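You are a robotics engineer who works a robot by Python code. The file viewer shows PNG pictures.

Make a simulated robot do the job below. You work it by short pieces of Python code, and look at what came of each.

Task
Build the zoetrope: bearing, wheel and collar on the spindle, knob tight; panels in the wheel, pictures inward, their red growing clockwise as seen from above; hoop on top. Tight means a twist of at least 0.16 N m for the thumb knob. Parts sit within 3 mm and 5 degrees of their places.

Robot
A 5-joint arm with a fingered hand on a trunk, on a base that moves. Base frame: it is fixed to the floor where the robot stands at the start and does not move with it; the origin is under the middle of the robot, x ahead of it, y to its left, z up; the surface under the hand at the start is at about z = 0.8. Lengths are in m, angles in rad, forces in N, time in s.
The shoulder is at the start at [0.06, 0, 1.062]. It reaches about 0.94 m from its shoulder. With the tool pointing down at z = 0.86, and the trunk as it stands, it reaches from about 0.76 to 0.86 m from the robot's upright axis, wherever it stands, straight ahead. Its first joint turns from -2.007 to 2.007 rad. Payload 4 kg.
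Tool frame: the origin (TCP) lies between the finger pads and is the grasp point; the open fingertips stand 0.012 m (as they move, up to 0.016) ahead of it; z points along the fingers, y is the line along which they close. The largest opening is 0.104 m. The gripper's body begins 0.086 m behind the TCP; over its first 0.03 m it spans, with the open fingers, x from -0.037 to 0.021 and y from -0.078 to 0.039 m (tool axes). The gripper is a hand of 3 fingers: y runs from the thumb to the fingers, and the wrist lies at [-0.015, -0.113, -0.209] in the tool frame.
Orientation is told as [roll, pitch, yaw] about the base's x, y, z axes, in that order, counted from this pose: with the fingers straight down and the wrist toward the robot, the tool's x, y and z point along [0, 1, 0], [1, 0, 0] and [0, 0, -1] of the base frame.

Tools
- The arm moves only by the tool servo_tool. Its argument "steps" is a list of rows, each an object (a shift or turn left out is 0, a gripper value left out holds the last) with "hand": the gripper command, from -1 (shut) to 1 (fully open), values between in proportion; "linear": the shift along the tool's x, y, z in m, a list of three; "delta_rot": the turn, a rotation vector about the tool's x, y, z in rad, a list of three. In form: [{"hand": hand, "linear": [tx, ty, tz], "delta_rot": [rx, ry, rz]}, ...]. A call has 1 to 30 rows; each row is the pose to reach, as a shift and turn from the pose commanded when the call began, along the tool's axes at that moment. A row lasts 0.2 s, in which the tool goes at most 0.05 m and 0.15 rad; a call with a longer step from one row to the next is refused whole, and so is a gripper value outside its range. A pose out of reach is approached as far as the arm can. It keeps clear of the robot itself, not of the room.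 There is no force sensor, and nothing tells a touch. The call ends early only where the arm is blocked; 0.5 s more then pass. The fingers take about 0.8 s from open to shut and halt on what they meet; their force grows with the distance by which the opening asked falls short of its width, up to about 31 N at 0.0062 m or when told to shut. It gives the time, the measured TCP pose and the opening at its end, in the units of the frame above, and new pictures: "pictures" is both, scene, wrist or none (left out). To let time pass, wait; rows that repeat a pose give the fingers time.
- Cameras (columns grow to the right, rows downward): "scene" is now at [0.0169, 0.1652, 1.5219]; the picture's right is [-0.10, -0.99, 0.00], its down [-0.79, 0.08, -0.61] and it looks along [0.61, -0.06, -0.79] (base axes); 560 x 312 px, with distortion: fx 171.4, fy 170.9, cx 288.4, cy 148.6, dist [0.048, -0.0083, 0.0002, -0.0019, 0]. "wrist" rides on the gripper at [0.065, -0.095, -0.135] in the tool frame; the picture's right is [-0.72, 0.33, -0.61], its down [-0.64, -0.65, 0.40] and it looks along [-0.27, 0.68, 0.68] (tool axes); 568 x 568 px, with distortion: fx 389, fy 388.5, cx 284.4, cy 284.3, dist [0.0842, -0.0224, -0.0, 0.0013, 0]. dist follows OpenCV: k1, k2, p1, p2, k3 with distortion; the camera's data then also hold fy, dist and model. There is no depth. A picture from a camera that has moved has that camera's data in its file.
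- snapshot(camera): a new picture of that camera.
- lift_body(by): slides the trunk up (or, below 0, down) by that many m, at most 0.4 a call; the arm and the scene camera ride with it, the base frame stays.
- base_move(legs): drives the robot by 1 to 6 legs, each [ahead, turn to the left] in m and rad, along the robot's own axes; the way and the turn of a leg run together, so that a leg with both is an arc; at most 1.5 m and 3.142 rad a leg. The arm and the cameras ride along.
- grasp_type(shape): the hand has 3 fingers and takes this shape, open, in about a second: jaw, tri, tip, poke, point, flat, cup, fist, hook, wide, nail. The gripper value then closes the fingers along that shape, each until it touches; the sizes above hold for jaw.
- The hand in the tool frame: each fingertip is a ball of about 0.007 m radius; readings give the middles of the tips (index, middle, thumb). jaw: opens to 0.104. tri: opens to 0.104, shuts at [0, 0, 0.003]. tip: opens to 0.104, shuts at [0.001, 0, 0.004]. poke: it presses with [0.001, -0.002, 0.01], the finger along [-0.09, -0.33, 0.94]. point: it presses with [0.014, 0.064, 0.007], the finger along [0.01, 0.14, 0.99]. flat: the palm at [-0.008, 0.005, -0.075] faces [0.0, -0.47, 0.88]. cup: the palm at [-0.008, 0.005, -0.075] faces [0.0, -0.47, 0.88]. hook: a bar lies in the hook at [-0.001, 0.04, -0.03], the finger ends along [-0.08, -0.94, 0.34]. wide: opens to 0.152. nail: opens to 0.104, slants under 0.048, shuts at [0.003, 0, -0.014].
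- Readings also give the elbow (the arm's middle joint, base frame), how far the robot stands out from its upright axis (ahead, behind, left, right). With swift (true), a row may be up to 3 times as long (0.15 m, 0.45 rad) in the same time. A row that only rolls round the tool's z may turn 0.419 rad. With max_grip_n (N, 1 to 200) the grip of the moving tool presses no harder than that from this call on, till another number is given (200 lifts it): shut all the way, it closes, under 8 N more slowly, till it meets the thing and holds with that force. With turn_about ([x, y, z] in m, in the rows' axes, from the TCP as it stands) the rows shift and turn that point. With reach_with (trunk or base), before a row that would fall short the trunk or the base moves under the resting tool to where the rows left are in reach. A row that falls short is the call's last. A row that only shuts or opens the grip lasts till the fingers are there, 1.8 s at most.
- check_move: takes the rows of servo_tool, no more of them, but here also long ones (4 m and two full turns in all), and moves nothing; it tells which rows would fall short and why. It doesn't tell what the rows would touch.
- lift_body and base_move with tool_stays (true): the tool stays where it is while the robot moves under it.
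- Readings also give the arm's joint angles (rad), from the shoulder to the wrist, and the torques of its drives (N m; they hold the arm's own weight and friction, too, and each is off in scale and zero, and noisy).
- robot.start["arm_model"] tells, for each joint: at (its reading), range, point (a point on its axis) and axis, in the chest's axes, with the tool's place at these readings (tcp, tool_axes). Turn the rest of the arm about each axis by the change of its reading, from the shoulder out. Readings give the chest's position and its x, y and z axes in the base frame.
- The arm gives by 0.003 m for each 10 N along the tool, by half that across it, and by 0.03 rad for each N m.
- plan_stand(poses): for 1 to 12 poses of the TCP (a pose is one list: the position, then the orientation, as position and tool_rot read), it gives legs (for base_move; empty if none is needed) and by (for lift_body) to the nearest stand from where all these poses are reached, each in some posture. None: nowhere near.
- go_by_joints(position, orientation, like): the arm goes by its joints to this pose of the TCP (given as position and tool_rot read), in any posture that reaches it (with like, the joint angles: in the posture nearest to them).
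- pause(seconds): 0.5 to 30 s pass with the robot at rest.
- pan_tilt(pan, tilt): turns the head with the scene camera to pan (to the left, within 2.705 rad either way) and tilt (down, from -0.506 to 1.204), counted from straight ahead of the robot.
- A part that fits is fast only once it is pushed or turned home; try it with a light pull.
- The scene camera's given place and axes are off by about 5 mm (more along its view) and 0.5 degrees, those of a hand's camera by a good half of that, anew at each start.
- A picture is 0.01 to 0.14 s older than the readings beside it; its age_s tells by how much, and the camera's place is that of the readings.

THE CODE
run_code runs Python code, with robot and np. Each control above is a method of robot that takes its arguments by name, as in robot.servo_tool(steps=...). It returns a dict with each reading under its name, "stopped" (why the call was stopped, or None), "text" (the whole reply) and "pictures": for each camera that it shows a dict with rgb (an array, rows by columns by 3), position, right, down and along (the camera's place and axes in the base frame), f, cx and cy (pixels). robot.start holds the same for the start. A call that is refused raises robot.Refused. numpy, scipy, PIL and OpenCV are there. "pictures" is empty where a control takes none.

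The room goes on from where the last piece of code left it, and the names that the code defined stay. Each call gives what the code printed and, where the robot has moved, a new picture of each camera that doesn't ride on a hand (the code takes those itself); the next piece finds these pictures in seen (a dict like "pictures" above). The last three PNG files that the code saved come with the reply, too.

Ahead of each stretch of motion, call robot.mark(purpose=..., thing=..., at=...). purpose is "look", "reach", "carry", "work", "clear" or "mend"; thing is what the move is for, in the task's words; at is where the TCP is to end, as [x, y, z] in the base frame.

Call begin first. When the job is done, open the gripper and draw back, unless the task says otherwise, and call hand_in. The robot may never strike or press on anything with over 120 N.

Request:
begin()

```text
The code runs in /workdir/runs/start0.
clock: 0.0
position: [0.6841, 0.0035, 1.0194]
tool_rot: [-0.01, 0.0, -0.008]
grip_width: 0.1036
shape: jaw
fingertips: [[0.0062, 0.0576, 0.0032], [-0.0112, 0.0588, 0.0036], [0.0002, -0.0592, 0.0022]]
joint angles: [0.017, 0.433, 0.0, 1.602, 0.0, 0.461, -0.014]
joint torques: [-0.6, -15.71, -0.21, -7.5, 0.0, -0.58, 0.09]
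elbow: [0.2354, -0.003, 1.3566]
trunk travel left (down, up): [-0.575, 0.415]
robot x, y, heading: [-0.0043, 0.0001, 0.001]
stands out: [0.76, 0.286, 0.326, 0.326]
chest position: [0.0003, 0.0001, 1.0621]
chest axes: [[1.0, 0.0, 0.0], [0.0, 1.0, -0.0001], [0.0, 0.0001, 1.0]]
head pan, tilt: [-0.101, 0.909]
at 0 s; pictures: scene
```

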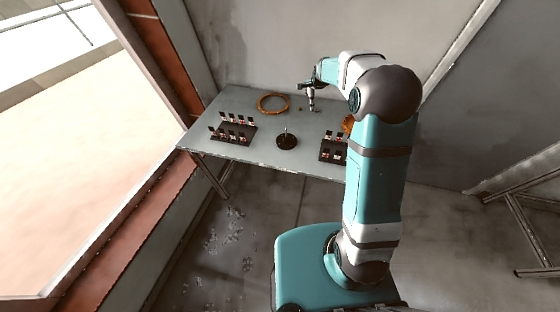

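```python
from PIL import Image
import cv2, json
print({k:v for k,v in robot.start.items() if k not in('pictures','text')})
s=robot.snapshot(camera='scene'); w=robot.snapshot(camera='wrist')
print(s.keys())
for r in (s,w):
    for k,p in r['pictures'].items():
        print(k,{a:b for a,b in p.items() if a!='rgb'})
S=s['pictures']['scene'];W=w['pictures']['wrist']
Image.fromarray(S['rgb']).crop((160,60,400,200)).resize((1440,840),Image.BICUBIC).save('s.png')
Image.fromarray(W['rgb']).resize((1136,1136),Image.BICUBIC).save('w.png')
```

```text
{'stopped': None, 'clock': 0.0, 'position': [0.6841, 0.0035, 1.0194], 'tool_rot': [-0.01, 0.0, -0.008], 'grip_width': 0.1036, 'shape': 'jaw', 'fingertips': [[0.0062, 0.0576, 0.0032], [-0.0112, 0.0588, 0.0036], [0.0002, -0.0592, 0.0022]], 'joint angles': [0.017, 0.433, 0.0, 1.602, 0.0, 0.461, -0.014], 'joint torques': [-0.6, -15.71, -0.21, -7.5, 0.0, -0.58, 0.09], 'elbow': [0.2354, -0.003, 1.3566], 'trunk travel left (down, up)': [-0.575, 0.415], 'robot x, y, heading': [-0.0043, 0.0001, 0.001], 'stands out': [0.76, 0.286, 0.326, 0.326], 'chest position': [0.0003, 0.0001, 1.0621], 'chest axes': [[1.0, 0.0, 0.0], [0.0, 1.0, -0.0001], [0.0, 0.0001, 1.0]], 'head pan, tilt': [-0.101, 0.909], 'arm_model': {'at': [0.0178, 0.43319, 0.0, 1.60239, 0.0, 0.46024, -0.01449], 'range': [[-1.95477, 1.95477], [-0.31416, 2.70526], [0.0, 0.0], [0.03491, 2.56563], [0.0, 0.0], [-2.00713, 2.00713], [-3.00197, 3.00197]], 'point': [[0.06, -0.0001, -0.0999], [0.06, -0.0001, 0.0001], [0.1027, -0.0008, 0.0925], [0.2363, -0.0032, 0.2924], [0.3545, -0.0053, 0.275], [0.57, -0.0091, 0.1669], [0.6121, -0.0099, 0.111]], 'axis': [[0.0, 0.0001, -1.0], [0.0177, 0.9998, 0.0001], [0.0, 0.0, 0.0], [0.0177, 0.9998, 0.0001], [0.0, 0.0, 0.0], [0.0177, 0.9998, 0.0001], [0.6017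, -0.0106, -0.7986]], 'slides': [False, False, False, False, False, False, False], 'tcp': [0.6835, 0.0034, -0.0425], 'tool_axes': [[0.0062, 0.9999, -0.0086], [1.0, -0.0062, 0.0], [-0.0001, -0.0086, -1.0]]}}
dict_keys(['stopped', 'text', 'taken', 'pictures'])
scene {'position': array([0.0169, 0.1652, 1.5219]), 'right': array([-1.006e-01, -9.949e-01,  1.000e-04]), 'down': array([-0.7851,  0.0793, -0.6142]), 'along': array([ 0.6111, -0.0618, -0.7891]), 'f': 171.4, 'cx': 288.4, 'cy': 148.6, 'fy': 170.9, 'dist': array([ 0.048 , -0.0083,  0.0002, -0.0019,  0.    ]), 'model': 'radial', 'age_s': 0.043}
wrist {'position': array([0.5892, 0.0701, 1.1539]), 'right': array([ 0.3226, -0.7157,  0.6194]), 'down': array([-0.6565, -0.6406, -0.3983]), 'along': array([ 0.6819, -0.2781, -0.6766]), 'f': 389.0, 'cx': 284.4, 'cy': 284.3, 'fy': 388.5, 'dist': array([ 0.0842, -0.0224, -0.    ,  0.0013,  0.    ]), 'model': 'radial', 'age_s': 0.018}
at 0 s; pictures: s.png, w.png
```

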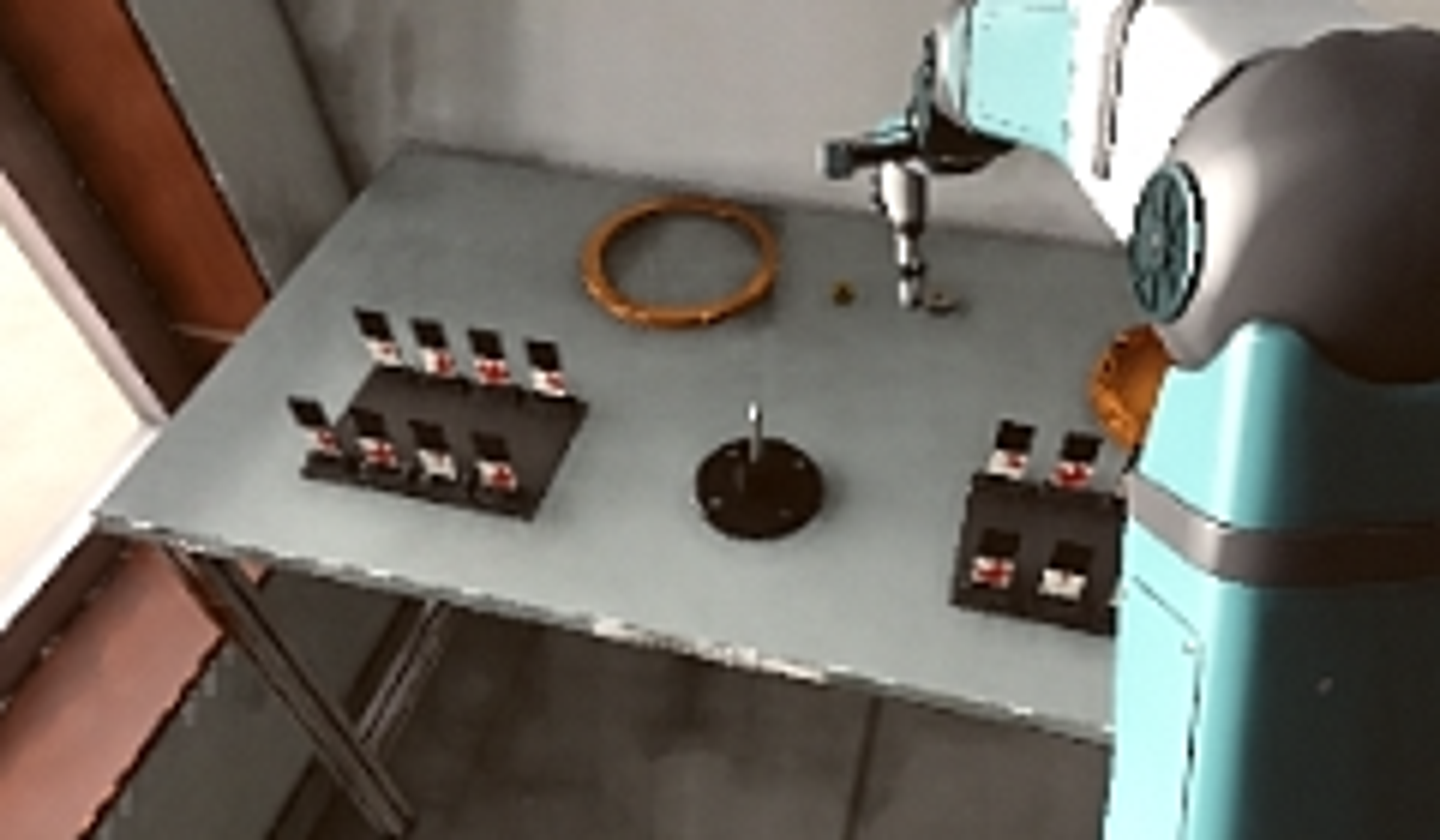

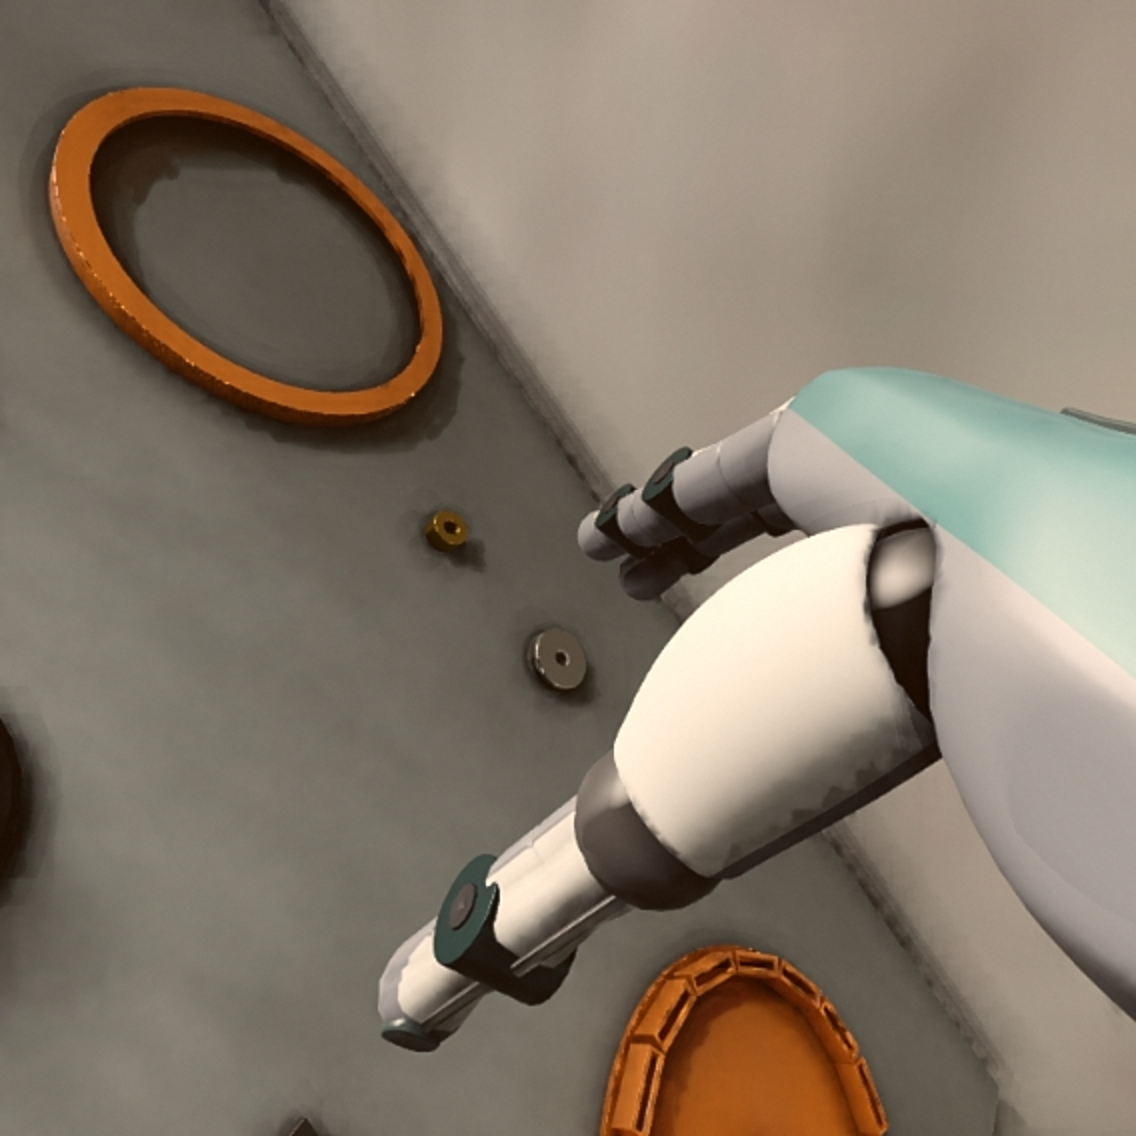

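```python
from scipy.spatial.transform import Rotation as Rot
from scipy.optimize import least_squares
np.set_printoptions(precision=4,suppress=True,linewidth=150)
def camR(p):
    R=np.array([p['right'],p['down'],p['along']]).T
    u,_,vt=np.linalg.svd(R); return u@vt
def Kof(p): return np.array([[p['f'],0,p['cx']],[0,p['fy'],p['cy']],[0,0,1.]])
def ray(p,uv):
    uv=np.array(uv,float).reshape(-1,1,2)
    n=cv2.undistortPointsIter(uv,Kof(p),np.array(p['dist']),None,None,(3,50,1e-9)).reshape(-1,2)
    d=np.c_[n,np.ones(len(n))]@camR(p).T
    return d/np.linalg.norm(d,axis=1)[:,None]
def onz(p,uv,z):
    d=ray(p,uv); o=np.array(p['position']); t=(z-o[2])/d[:,2]
    return (o+d*t[:,None]).squeeze()
def proj(p,X):
    X=np.array(X,float).reshape(-1,3)
    c=(X-np.array(p['position']))@camR(p)
    x=c[:,0]/c[:,2];y=c[:,1]/c[:,2];r2=x*x+y*y
    k1,k2,p1,p2,k3=p['dist']
    f=1+k1*r2+k2*r2*r2
    xd=x*f+2*p1*x*y+p2*(r2+2*x*x); yd=y*f+p1*(r2+2*y*y)+2*p2*x*y
    return np.c_[p['f']*xd+p['cx'],p['fy']*yd+p['cy']].squeeze()
def tri(obs):
    A=np.zeros((3,3));b=np.zeros(3)
    for p,uv in obs:
        d=ray(p,uv)[0];M=np.eye(3)-np.outer(d,d);A+=M;b+=M@np.array(p['position'])
    X=np.linalg.solve(A,b)
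    return X,[proj(p,X)-np.array(uv) for p,uv in obs]
def sc(u,v): return (160+(u+.5)/6-.5,60+(v+.5)/6-.5)
def wc(u,v): return ((u+.5)/2-.5,(v+.5)/2-.5)
print('brass',tri([(S,sc(843,291)),(W,wc(449,527))]))
print('disc',tri([(S,sc(938,298)),(W,wc(560,658))]))
for n,uv in dict(base=(760,486),tl=(410,142),fl=(97,515),fr=(1110,740),r1a=(303,470),r1b=(532,517),r1c=(590,402),r1d=(375,368),r2a=(950,603),r2b=(975,477),hoop=(680,262),wheelL=(1090,385)).items():
    print(n,onz(S,sc(*uv),0.8))
print(robot.start['text'])
```

```text
brass (array([0.9043, 0.0029, 0.799 ]), [array([-0.6627, -0.0042]), array([2.5028, 2.5888])])
disc (array([ 0.8929, -0.1039,  0.7881]), [array([-0.2473,  0.1928]), array([1.5204, 0.23  ])])
base [0.6333 0.1148 0.8   ]
tl [1.2376 0.4945 0.8   ]
fl [0.6574 0.7002 0.8   ]
fr [ 0.3507 -0.1282  0.8   ]
r1a [0.6945 0.5327 0.8   ]
r1b [0.6171 0.3218 0.8   ]
r1c [0.7587 0.2712 0.8   ]
r1d [0.8277 0.4856 0.8   ]
r2a [ 0.4873 -0.0328  0.8   ]
r2b [ 0.6241 -0.085   0.8   ]
hoop [0.9702 0.1728 0.8   ]
wheelL [ 0.7324 -0.2256  0.8   ]
clock: 0.0
position: [0.6841, 0.0035, 1.0194]
tool_rot: [-0.01, 0.0, -0.008]
grip_width: 0.1036
shape: jaw
fingertips: [[0.0062, 0.0576, 0.0032], [-0.0112, 0.0588, 0.0036], [0.0002, -0.0592, 0.0022]]
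joint angles: [0.017, 0.433, 0.0, 1.602, 0.0, 0.461, -0.014]
joint torques: [-0.6, -15.71, -0.21, -7.5, 0.0, -0.58, 0.09]
elbow: [0.2354, -0.003, 1.3566]
trunk travel left (down, up): [-0.575, 0.415]
robot x, y, heading: [-0.0043, 0.0001, 0.001]
stands out: [0.76, 0.286, 0.326, 0.326]
chest position: [0.0003, 0.0001, 1.0621]
chest axes: [[1.0, 0.0, 0.0], [0.0, 1.0, -0.0001], [0.0, 0.0001, 1.0]]
head pan, tilt: [-0.101, 0.909]
at 0 s; pictures: none, as the robot has not moved
```

```python
AM=robot.start['arm_model']
R0=np.array([[0,1,0],[1,0,0],[0,0,-1.]]).T
JI=[0,1,3,5,6]
AT=np.array(AM['at'])[JI]; RNG=np.array(AM['range'])[JI]
PT=np.array(AM['point'])[JI]; AX=np.array(AM['axis'])[JI]; AX/=np.linalg.norm(AX,axis=1)[:,None]
def orth(R):
    u,_,vt=np.linalg.svd(R); return u@vt
def mkT(R,p):
    T=np.eye(4);T[:3,:3]=R;T[:3,3]=p;return T
T0=mkT(orth(np.array(AM['tool_axes']).T),AM['tcp'])
def rv(v): return Rot.from_rotvec(v).as_matrix()
def fkc(q,full=False):
    T=np.eye(4);pts=[]
    for i in range(5):
        pts.append((T@np.r_[PT[i],1])[:3])
        R=rv(AX[i]*(q[i]-AT[i])); T=T@mkT(R,PT[i]-R@PT[i])
    return (T@T0,pts) if full else T@T0
def chestT(r): return mkT(orth(np.array(r['chest axes']).T),r['chest position'])
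def poseT(r): return mkT(Rot.from_euler('xyz',r['tool_rot']).as_matrix()@R0,r['position'])
def qof(r): return np.array(r['joint angles'])[JI]
def eul(R): return Rot.from_matrix(R@R0.T).as_euler('xyz')
last=robot.start
C=chestT(last)
print(C@fkc(qof(last)));print(poseT(last))
A_T=T0[:3,:3].T@AX[4];print('roll axis in tool',A_T)
TC=np.linalg.inv(poseT(last))@mkT(camR(W),W['position']);print(TC)
def ik(res,q0,C):
    s=least_squares(lambda q:res(C@fkc(q)),np.clip(q0,RNG[:,0]+1e-3,RNG[:,1]-1e-3),bounds=(RNG[:,0],RNG[:,1]),xtol=1e-12,ftol=1e-12)
    return s.x,np.abs(s.fun).max()
def ik_down(p,q0,C,zt=np.array([0,0,1.]),pt=np.zeros(3)):
    # tool-frame direction zt straight down, tool-frame point pt at p
    return ik(lambda T:np.r_[T[:3,3]+T[:3,:3]@pt-p,0.3*(T[:3,:3]@zt-[0,0,-1])],q0,C)
def rows_for(Tc,Ts,hands=None):
    out=[]
    for i,T in enumerate(Ts):
        D=np.linalg.inv(Tc)@T
        r={'linear':[float(x) for x in D[:3,3]],'delta_rot':[float(x) for x in Rot.from_matrix(D[:3,:3]).as_rotvec()]}
        if hands is not None and hands[i] is not None: r['hand']=float(hands[i])
        out.append(r)
    return out
for p in [(0.45,0,0.86),(0.4,-0.2,0.9),(0.35,0,0.86),(0.85,0,0.82)]:
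    q,e=ik_down(np.array(p),qof(last),C)
    print(p,q,e)
    print(robot.check_move(steps=rows_for(poseT(last),[C@fkc(q)]))['text'])
# top-down view
def topview(p,z,x0,x1,y0,y1,res=0.001,F=np.eye(4)):
    xs=np.arange(x1,x0,-res);ys=np.arange(y1,y0,-res)
    X,Y=np.meshgrid(xs,ys,indexing='ij')
    P=np.c_[X.ravel(),Y.ravel(),np.full(X.size,z)]@F[:3,:3].T+F[:3,3]
    uv=proj(p,P).astype(np.float32)
    c=(P-p['position'])@camR(p); bad=(c[:,2]<0.01)|(np.hypot(c[:,0],c[:,1])>2.2*c[:,2] if p['f']<200 else np.hypot(c[:,0],c[:,1])>1.1*c[:,2]); uv[bad]=-10
    return cv2.remap(p['rgb'],uv[:,0].reshape(X.shape),uv[:,1].reshape(X.shape),cv2.INTER_CUBIC)
FT=mkT(rv([0,0,np.radians(-20.3)]),[0,0,0])
Image.fromarray(topview(S,0.79,0.3,1.1,-0.3,1.0,0.001,FT)).save('top.png')
Image.fromarray(S['rgb']).resize((1680,936),Image.BICUBIC).save('s.png')
```

```text
[[ 0.0058  1.     -0.0002  0.6838]
 [ 0.9999 -0.0058 -0.0084  0.004 ]
 [-0.0084 -0.0002 -1.      1.0198]
 [ 0.      0.      0.      1.    ]]
[[ 0.008   1.     -0.0001  0.6841]
 [ 0.9999 -0.008  -0.01    0.0035]
 [-0.01    0.     -1.      1.0194]
 [ 0.      0.      0.      1.    ]]
roll axis in tool [-0.      0.6018  0.7986]
[[-0.7193 -0.6418 -0.2659  0.0645]
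 [ 0.3283 -0.6513  0.6841 -0.0954]
 [-0.6122  0.4047  0.6792 -0.1352]
 [ 0.      0.      0.      1.    ]]
(0.45, 0, 0.86) [ 0.0387  0.2203  2.5441 -0.2685 -0.    ] 9.121664534816887e-10
every row is in reach
fingertips at the last pose, as now bent (base frame): [[0.508, 0.004, 0.857], [0.508, -0.013, 0.856], [0.39, 0.002, 0.858]]
(0.4, -0.2, 0.9) [ 0.5704  0.0944  2.518  -0.1165 -0.    ] 7.409087959819871e-08
would fall short: row 1 (row 1: the arm can't take that pose from this posture; short by 0.241 m and 0.384 rad; another posture of the arm reaches the last pose; with reach_with the robot looks for a place from which the rows are in reach)
fingertips at the last pose, as now bent (base frame): [[0.452, -0.227, 0.897], [0.444, -0.241, 0.896], [0.35, -0.169, 0.898]]
(0.35, 0, 0.86) [ 0.04    0.1288  2.5656 -0.0469 -0.0326] 0.05836005920701526
every row is in reach
fingertips at the last pose, as now bent (base frame): [[0.465, 0.005, 0.854], [0.465, -0.012, 0.853], [0.349, 0.0, 0.873]]
(0.85, 0, 0.82) [ 0.0191  1.2584  0.7067  0.5307 -0.    ] 7.065903417924346e-12
every row is in reach
fingertips at the last pose, as now bent (base frame): [[0.908, 0.006, 0.817], [0.908, -0.011, 0.816], [0.79, 0.002, 0.818]]
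at 0 s; pictures: scene, top.png, s.png
```

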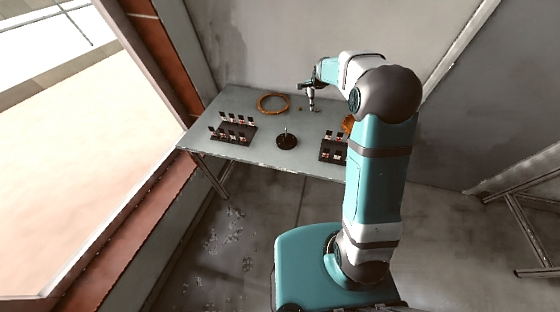

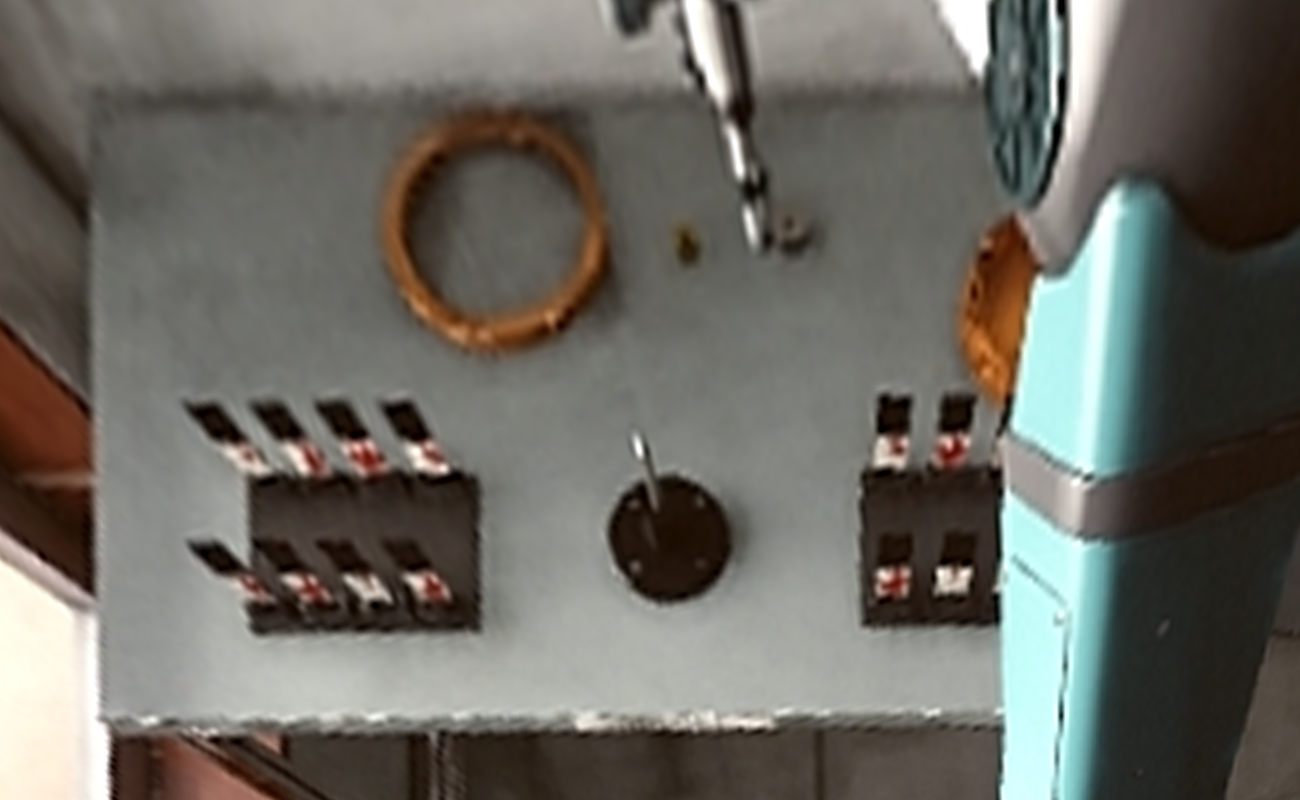

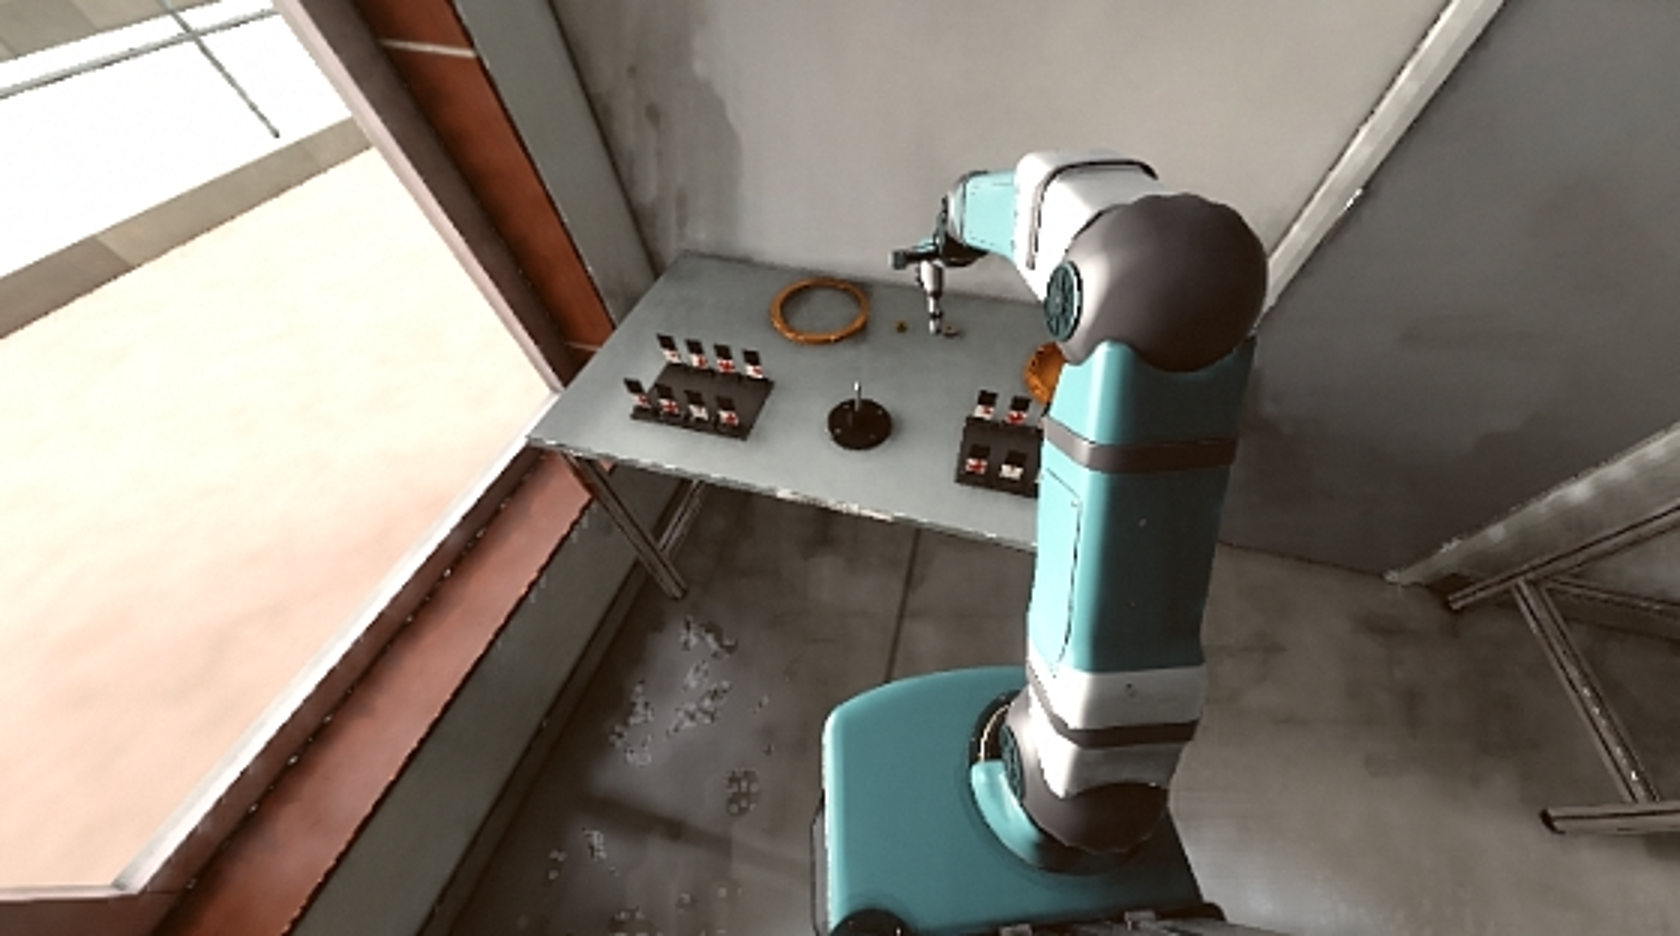

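```python
FTi=np.linalg.inv(FT)
def tw(u,v,z): return (FT@np.array([u,v,z,1.]))[:3]
def wt(p): return (FTi@np.r_[p,1])[:3]
print('foot',wt(onz(S,(683/3,595/3),0)))
for z in (0.9,0.95):
    print('trunk',[onz(S,(a/3,b/3),z)[:2] for a,b in [(835,712),(1000,668),(828,900)]])
print('base',[onz(S,(815/3,830/3),z) for z in (0.1,0.3,0.7)])
TC0=mkT(orth(np.array([[-0.72,0.33,-0.61],[-0.64,-0.65,0.40],[-0.27,0.68,0.68]]).T),[0.065,-0.095,-0.135])
def fakecam(T):
    M=T@TC0; p=dict(W); p.update(position=M[:3,3],right=M[:3,0],down=M[:3,1],along=M[:3,2]); return p
from PIL import ImageDraw
def simview(T):
    p=fakecam(T); im=Image.fromarray(W['rgb']).convert('L').convert('RGB'); d=ImageDraw.Draw(im)
    def poly(P,c):
        P=np.array(P); cc=(P-p['position'])@camR(p)
        if (cc[:,2]>0.02).all() and (np.hypot(cc[:,0],cc[:,1])/cc[:,2]<1.5).all(): d.line([tuple(x) for x in proj(p,P)],fill=c,width=2)
    for u in (0.485,0.605):
        for k in range(4):
            for s in (1,-1):
                v=0.33+s*(0.222+0.058*k)
                poly([tw(u,v-.015,.81),tw(u,v+.015,.81),tw(u,v+.015,.88),tw(u,v-.015,.88),tw(u,v-.015,.81)],(255,0,0))
    for (u,v,r,c) in [(0.78,-0.06,0.1,(255,160,0)),(0.87,0.505,0.11,(255,160,0)),(0.56,0.33,0.06,(0,0,255)),(0.868,0.21,0.018,(0,255,0)),(0.85,0.315,0.011,(255,255,0))]:
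        poly([tw(u+r*np.cos(a),v+r*np.sin(a),0.8) for a in np.linspace(0,6.284,30)],c)
    return np.array(im)
ims=[]
for (u,v,z) in [(0.42,-0.03,1.03),(0.42,-0.10,1.03),(0.40,-0.15,1.03),(0.45,-0.05,1.1)]:
    q,e=ik_down(tw(u,v,z),qof(last),C); print(q,e); ims.append(simview(C@fkc(q)))
Image.fromarray(np.vstack([np.hstack(ims[:2]),np.hstack(ims[2:])])).save('sim.png')
```

```text
foot [0.4106 0.8477 0.    ]
trunk [array([0.1376, 0.1855]), array([ 0.1637, -0.004 ]), array([-0.0096,  0.2005])]
trunk [array([0.1279, 0.1839]), array([0.1519, 0.0096]), array([-0.0075,  0.1976])]
base [array([0.07  , 0.2685, 0.1   ]), array([0.0626, 0.254 , 0.3   ]), array([0.0476, 0.2249, 0.7   ])]
[ 0.5346 -0.3057  2.4399  0.3617 -0.    ] 2.018859857066957e-09
[ 0.7149 -0.2535  2.3972  0.3522 -0.    ] 2.4541467746885814e-09
[ 0.8554 -0.2517  2.3956  0.3519 -0.    ] 1.4407369691715743e-07
[ 0.5704 -0.2838  2.2124  0.5673 -0.    ] 4.511341113455636e-07
at 0 s; pictures: sim.png
```

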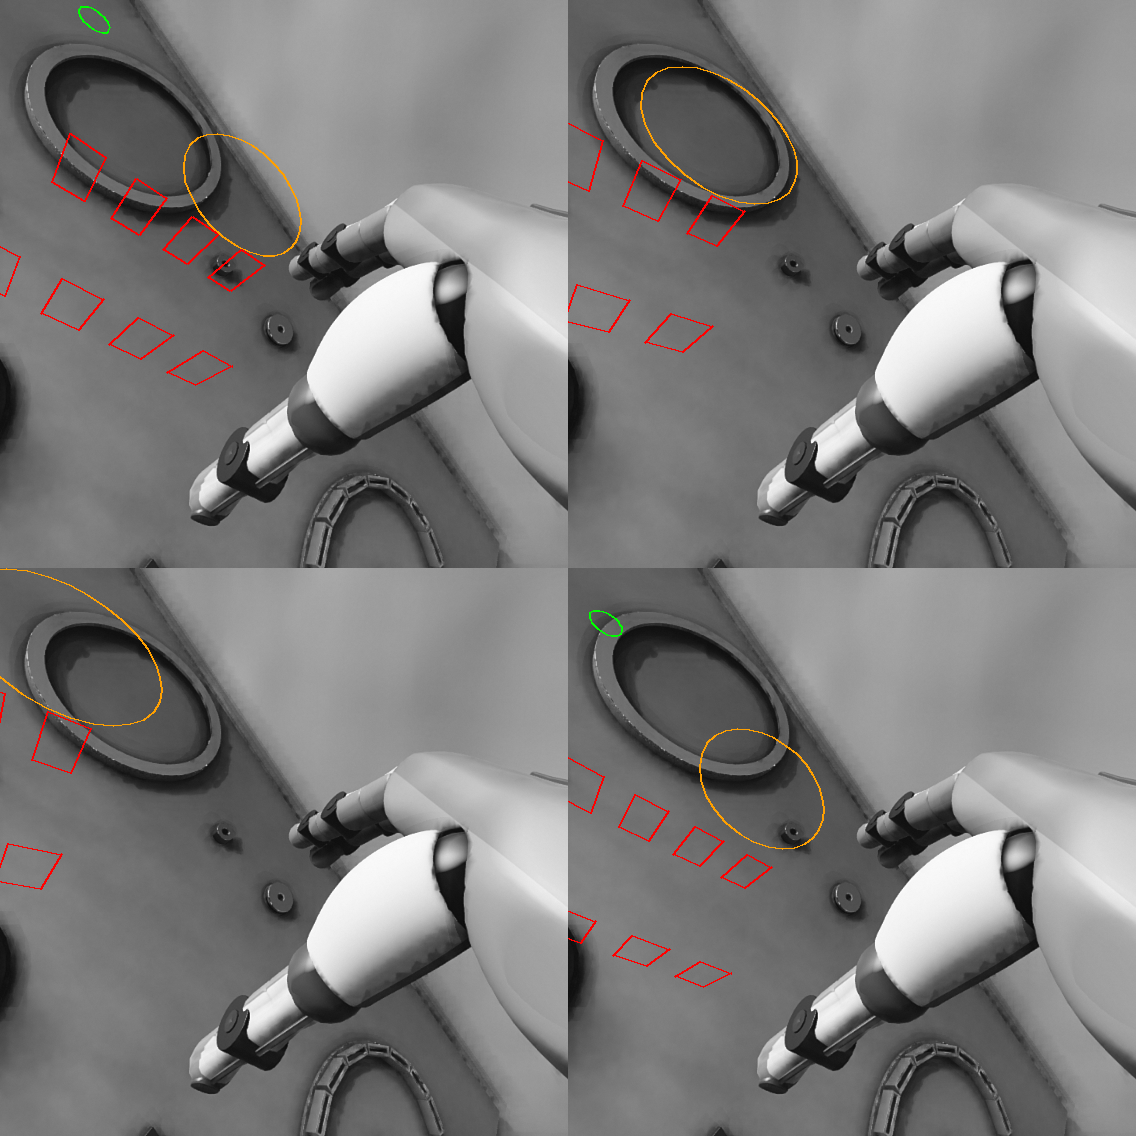

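```python
LOG=[];PICS={}
Tcmd=C@fkc(qof(last))
def dist(A,B):
    D=np.linalg.inv(A)@B; return np.linalg.norm(D[:3,3]),np.linalg.norm(Rot.from_matrix(D[:3,:3]).as_rotvec())
def report(r,short=False):
    T=poseT(r); D=np.linalg.inv(Tcmd)@T
    print('t=%.1f'%r['clock'],'stop',r['stopped'],'tab',wt(T[:3,3]),'grip',r['grip_width'],'q',qof(r))
    print('   err mm(table)',np.round(FT[:3,:3].T@(T[:3,3]-Tcmd[:3,3])*1e3,1),'rot mrad(tool)',np.round(Rot.from_matrix(D[:3,:3]).as_rotvec()*1e3,1),'chest',r['chest position'],'tq',np.array(r['joint torques'])[JI])
def upd(r,name=None):
    global last,C
    last=r;C=chestT(r);LOG.append((name,{k:v for k,v in r.items() if k!='pictures'},Tcmd.copy()))
    for k,p in r.get('pictures',{}).items():
        p['T']=poseT(r);p['q']=qof(r);p['C']=C.copy();p['tips']=np.array(r['fingertips']);p['Tcmd']=Tcmd.copy()
        if name: PICS[name+('' if k=='wrist' else '_s')]=p
def run(Ts,hands=None,name=None,pic='wrist',**kw):
    global Tcmd
    for i in range(0,len(Ts),30):
        sub=Ts[i:i+30]; h=None if hands is None else hands[i:i+30]
        fin=i+30>=len(Ts)
        if fin and name: kw['pictures']=pic
        r=robot.servo_tool(steps=rows_for(Tcmd,sub,h),**kw)
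        Tcmd=sub[-1].copy(); upd(r,name if fin else None)
        if r['stopped']: print(r['text']);break
    report(r); return r
def resample(qs,vl=0.04,va=0.12,ease=True,Cc=None):
    # dense joint path -> rows with eased speed
    Cc=C if Cc is None else Cc
    Td=[Cc@fkc(q) for q in qs]
    ds=[max(d[0]/vl,d[1]/va) for d in (dist(a,b) for a,b in zip(Td[:-1],Td[1:]))]
    s=np.r_[0,np.cumsum(ds)]; L=s[-1]
    if ease and L>2.5:
        n=int(np.ceil(L+1)); w=np.ones(n); w[0]=w[-1]=0.5; 
        if n>4: w[-1]=0.35;w[-2]=0.75; 
        while w.max()*L/w.sum()>1.02: w=np.r_[w[:1],1,w[1:]]
    else: w=np.ones(max(1,int(np.ceil(L-1e-6))))
    t=np.cumsum(w)/w.sum()*L
    qs=np.array(qs)
    Q=np.array([np.interp(t,s+np.arange(len(s))*1e-12,qs[:,j]) for j in range(5)]).T
    return [Cc@fkc(q) for q in Q],Q
def jline(q0,q1,n=40): return [q0+(q1-q0)*t for t in np.linspace(0,1,n)]
def show(name,fn='w.png',box=None,s=2):
    im=Image.fromarray(PICS[name]['rgb'] if isinstance(name,str) else name)
    if box: im=im.crop(box)
    im.resize((int(im.width*s),int(im.height*s)),Image.BICUBIC).save(fn)
for nm,p in (('w0',W),('w0_s',S)):
    p['T']=poseT(last);p['q']=qof(last);p['C']=C.copy();p['tips']=np.array(last['fingertips']);p['Tcmd']=Tcmd.copy();PICS[nm]=p
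q1,e=ik_down(tw(0.42,0.0,0.995),qof(last),C);print(q1,e)
Ts,Q=resample(jline(qof(last),q1))
print(len(Ts),robot.check_move(steps=rows_for(Tcmd,Ts))['text'])
robot.mark(purpose='look',thing='right rack of panels, wheel and knob',at=list(map(float,Ts[-1][:3,3])))
r=run(Ts,name='w1',pic='both')
show('w1'); show('w1_s','s.png',(160,60,440,220),5)
```

```text
[ 0.4532 -0.2495  2.5072  0.2381 -0.    ] 8.007336460558179e-10
10 every row is in reach
fingertips at the last pose, as now bent (base frame): [[0.448, -0.166, 0.992], [0.442, -0.182, 0.991], [0.341, -0.12, 0.993]]
t=2.6 stop None tab [ 0.4204 -0.      0.9936] grip 0.1036 q [ 0.454 -0.248  2.506  0.234  0.   ]
   err mm(table) [ 0.4 -0.  -1.4] rot mrad(tool) [-3.  -1.   0.8] chest [0.0003, 0.0001, 1.0621] tq [-0.05 -4.01 -7.18 -0.48  0.01]
at 3 s; pictures: scene, w.png, s.png
```

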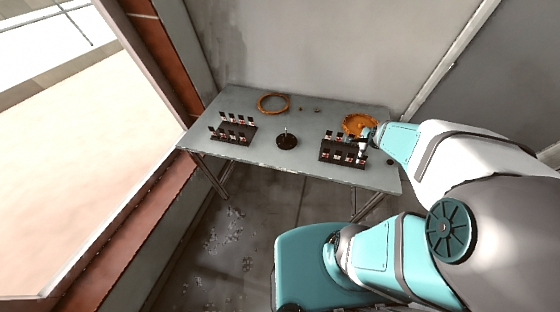

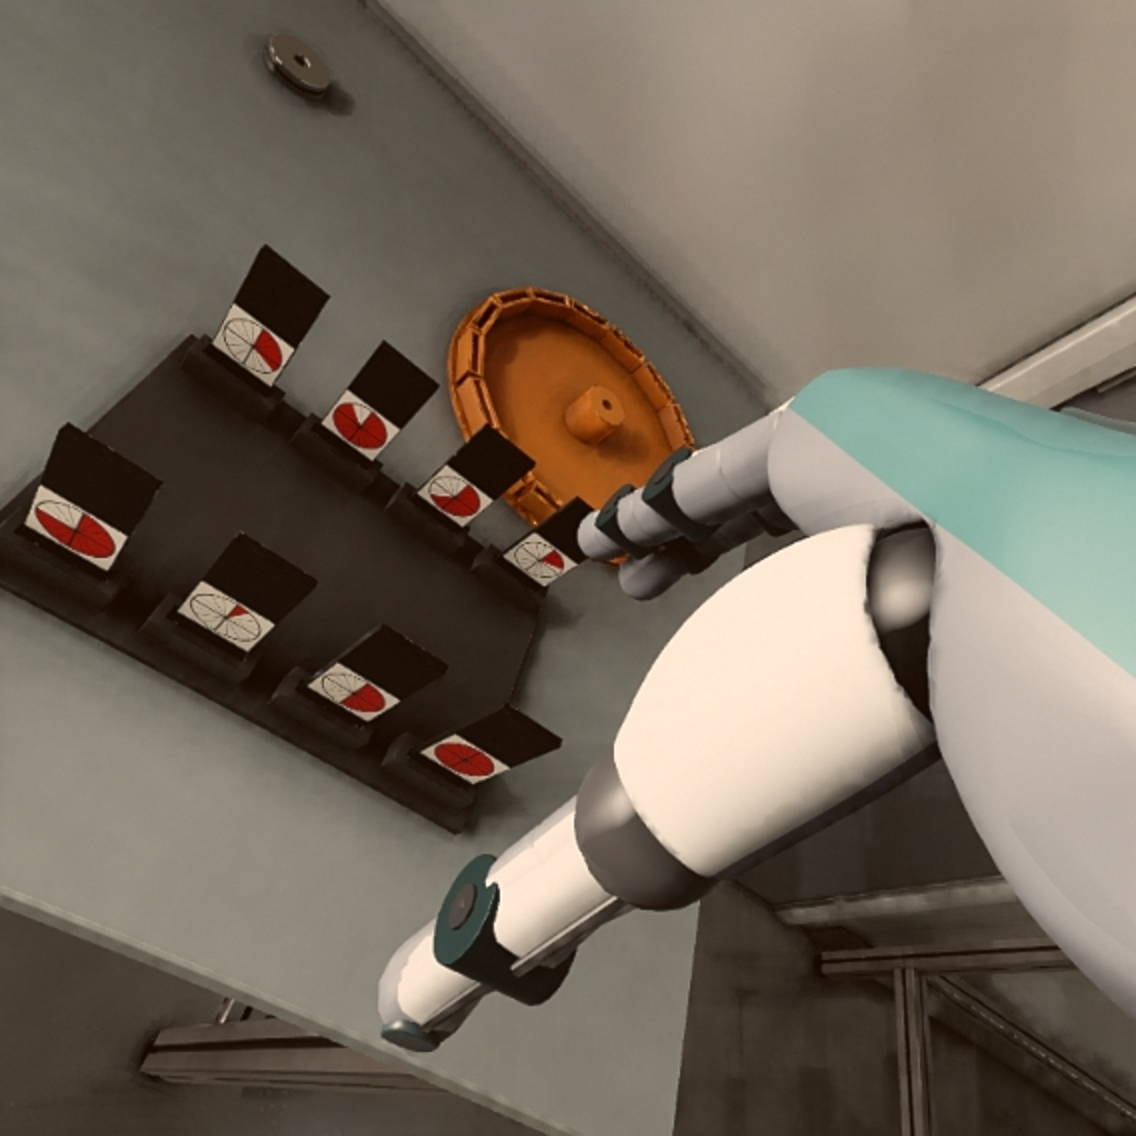

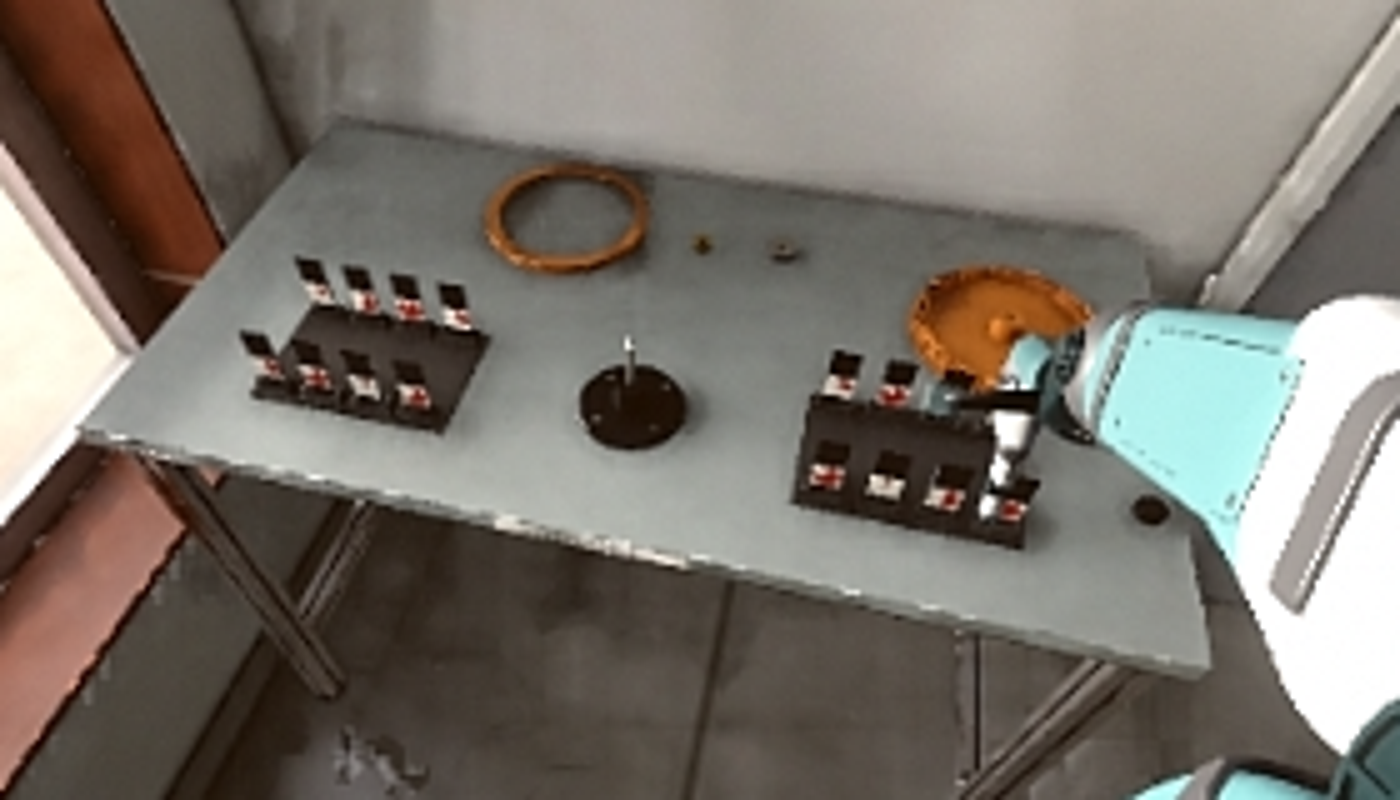

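```python
W1=PICS['w1'];S1=PICS['w1_s']
def sc1(u,v): return (160+(u+.5)/5-.5,60+(v+.5)/5-.5)
X,e=tri([(W,wc(560,658)),(W1,wc(302,62))]);print('disc top',wt(X),e)
X,e=tri([(S1,sc1(1008,322)),(W1,wc(606,404))]);print('hub top',wt(X),e)
print('foot',wt(onz(W1,wc(145,1070),0)),wt(onz(W1,wc(150,1040),0.04)),wt(onz(S1,sc1(965,790),0)))
print('knob',wt(onz(S1,sc1(1150,510),0.81)))
print('corner',wt(onz(S1,sc1(1210,665),0.8)),'edge',wt(onz(W1,wc(0,888),0.8)),wt(onz(W1,wc(520,1122),0.8)),wt(onz(W1,wc(680,1100),0.8)))
show('w1','a.png',(0,110,300,410),4)
show('w1','b.png',(210,130,370,290),7)
show('w0','c.png',(290,460,460,568),7)
```

```text
disc top [0.8536 0.2158 0.8092] [array([1.4864, 0.1052]), array([-1.4477,  0.2071])]
hub top [ 0.7291 -0.0504  0.8561] [array([-0.6485, -0.3467]), array([1.6002, 2.713 ])]
foot [ 0.4103 -0.1951  0.    ] [ 0.432  -0.1745  0.04  ] [ 0.5221 -0.2566  0.    ]
knob [ 0.5413 -0.2018  0.81  ]
corner [ 0.3901 -0.24    0.8   ] edge [0.3842 0.0648 0.8   ] [ 0.3826 -0.1523  0.8   ] [ 0.4168 -0.2383  0.8   ]
at 3 s; pictures: a.png, b.png, c.png
```

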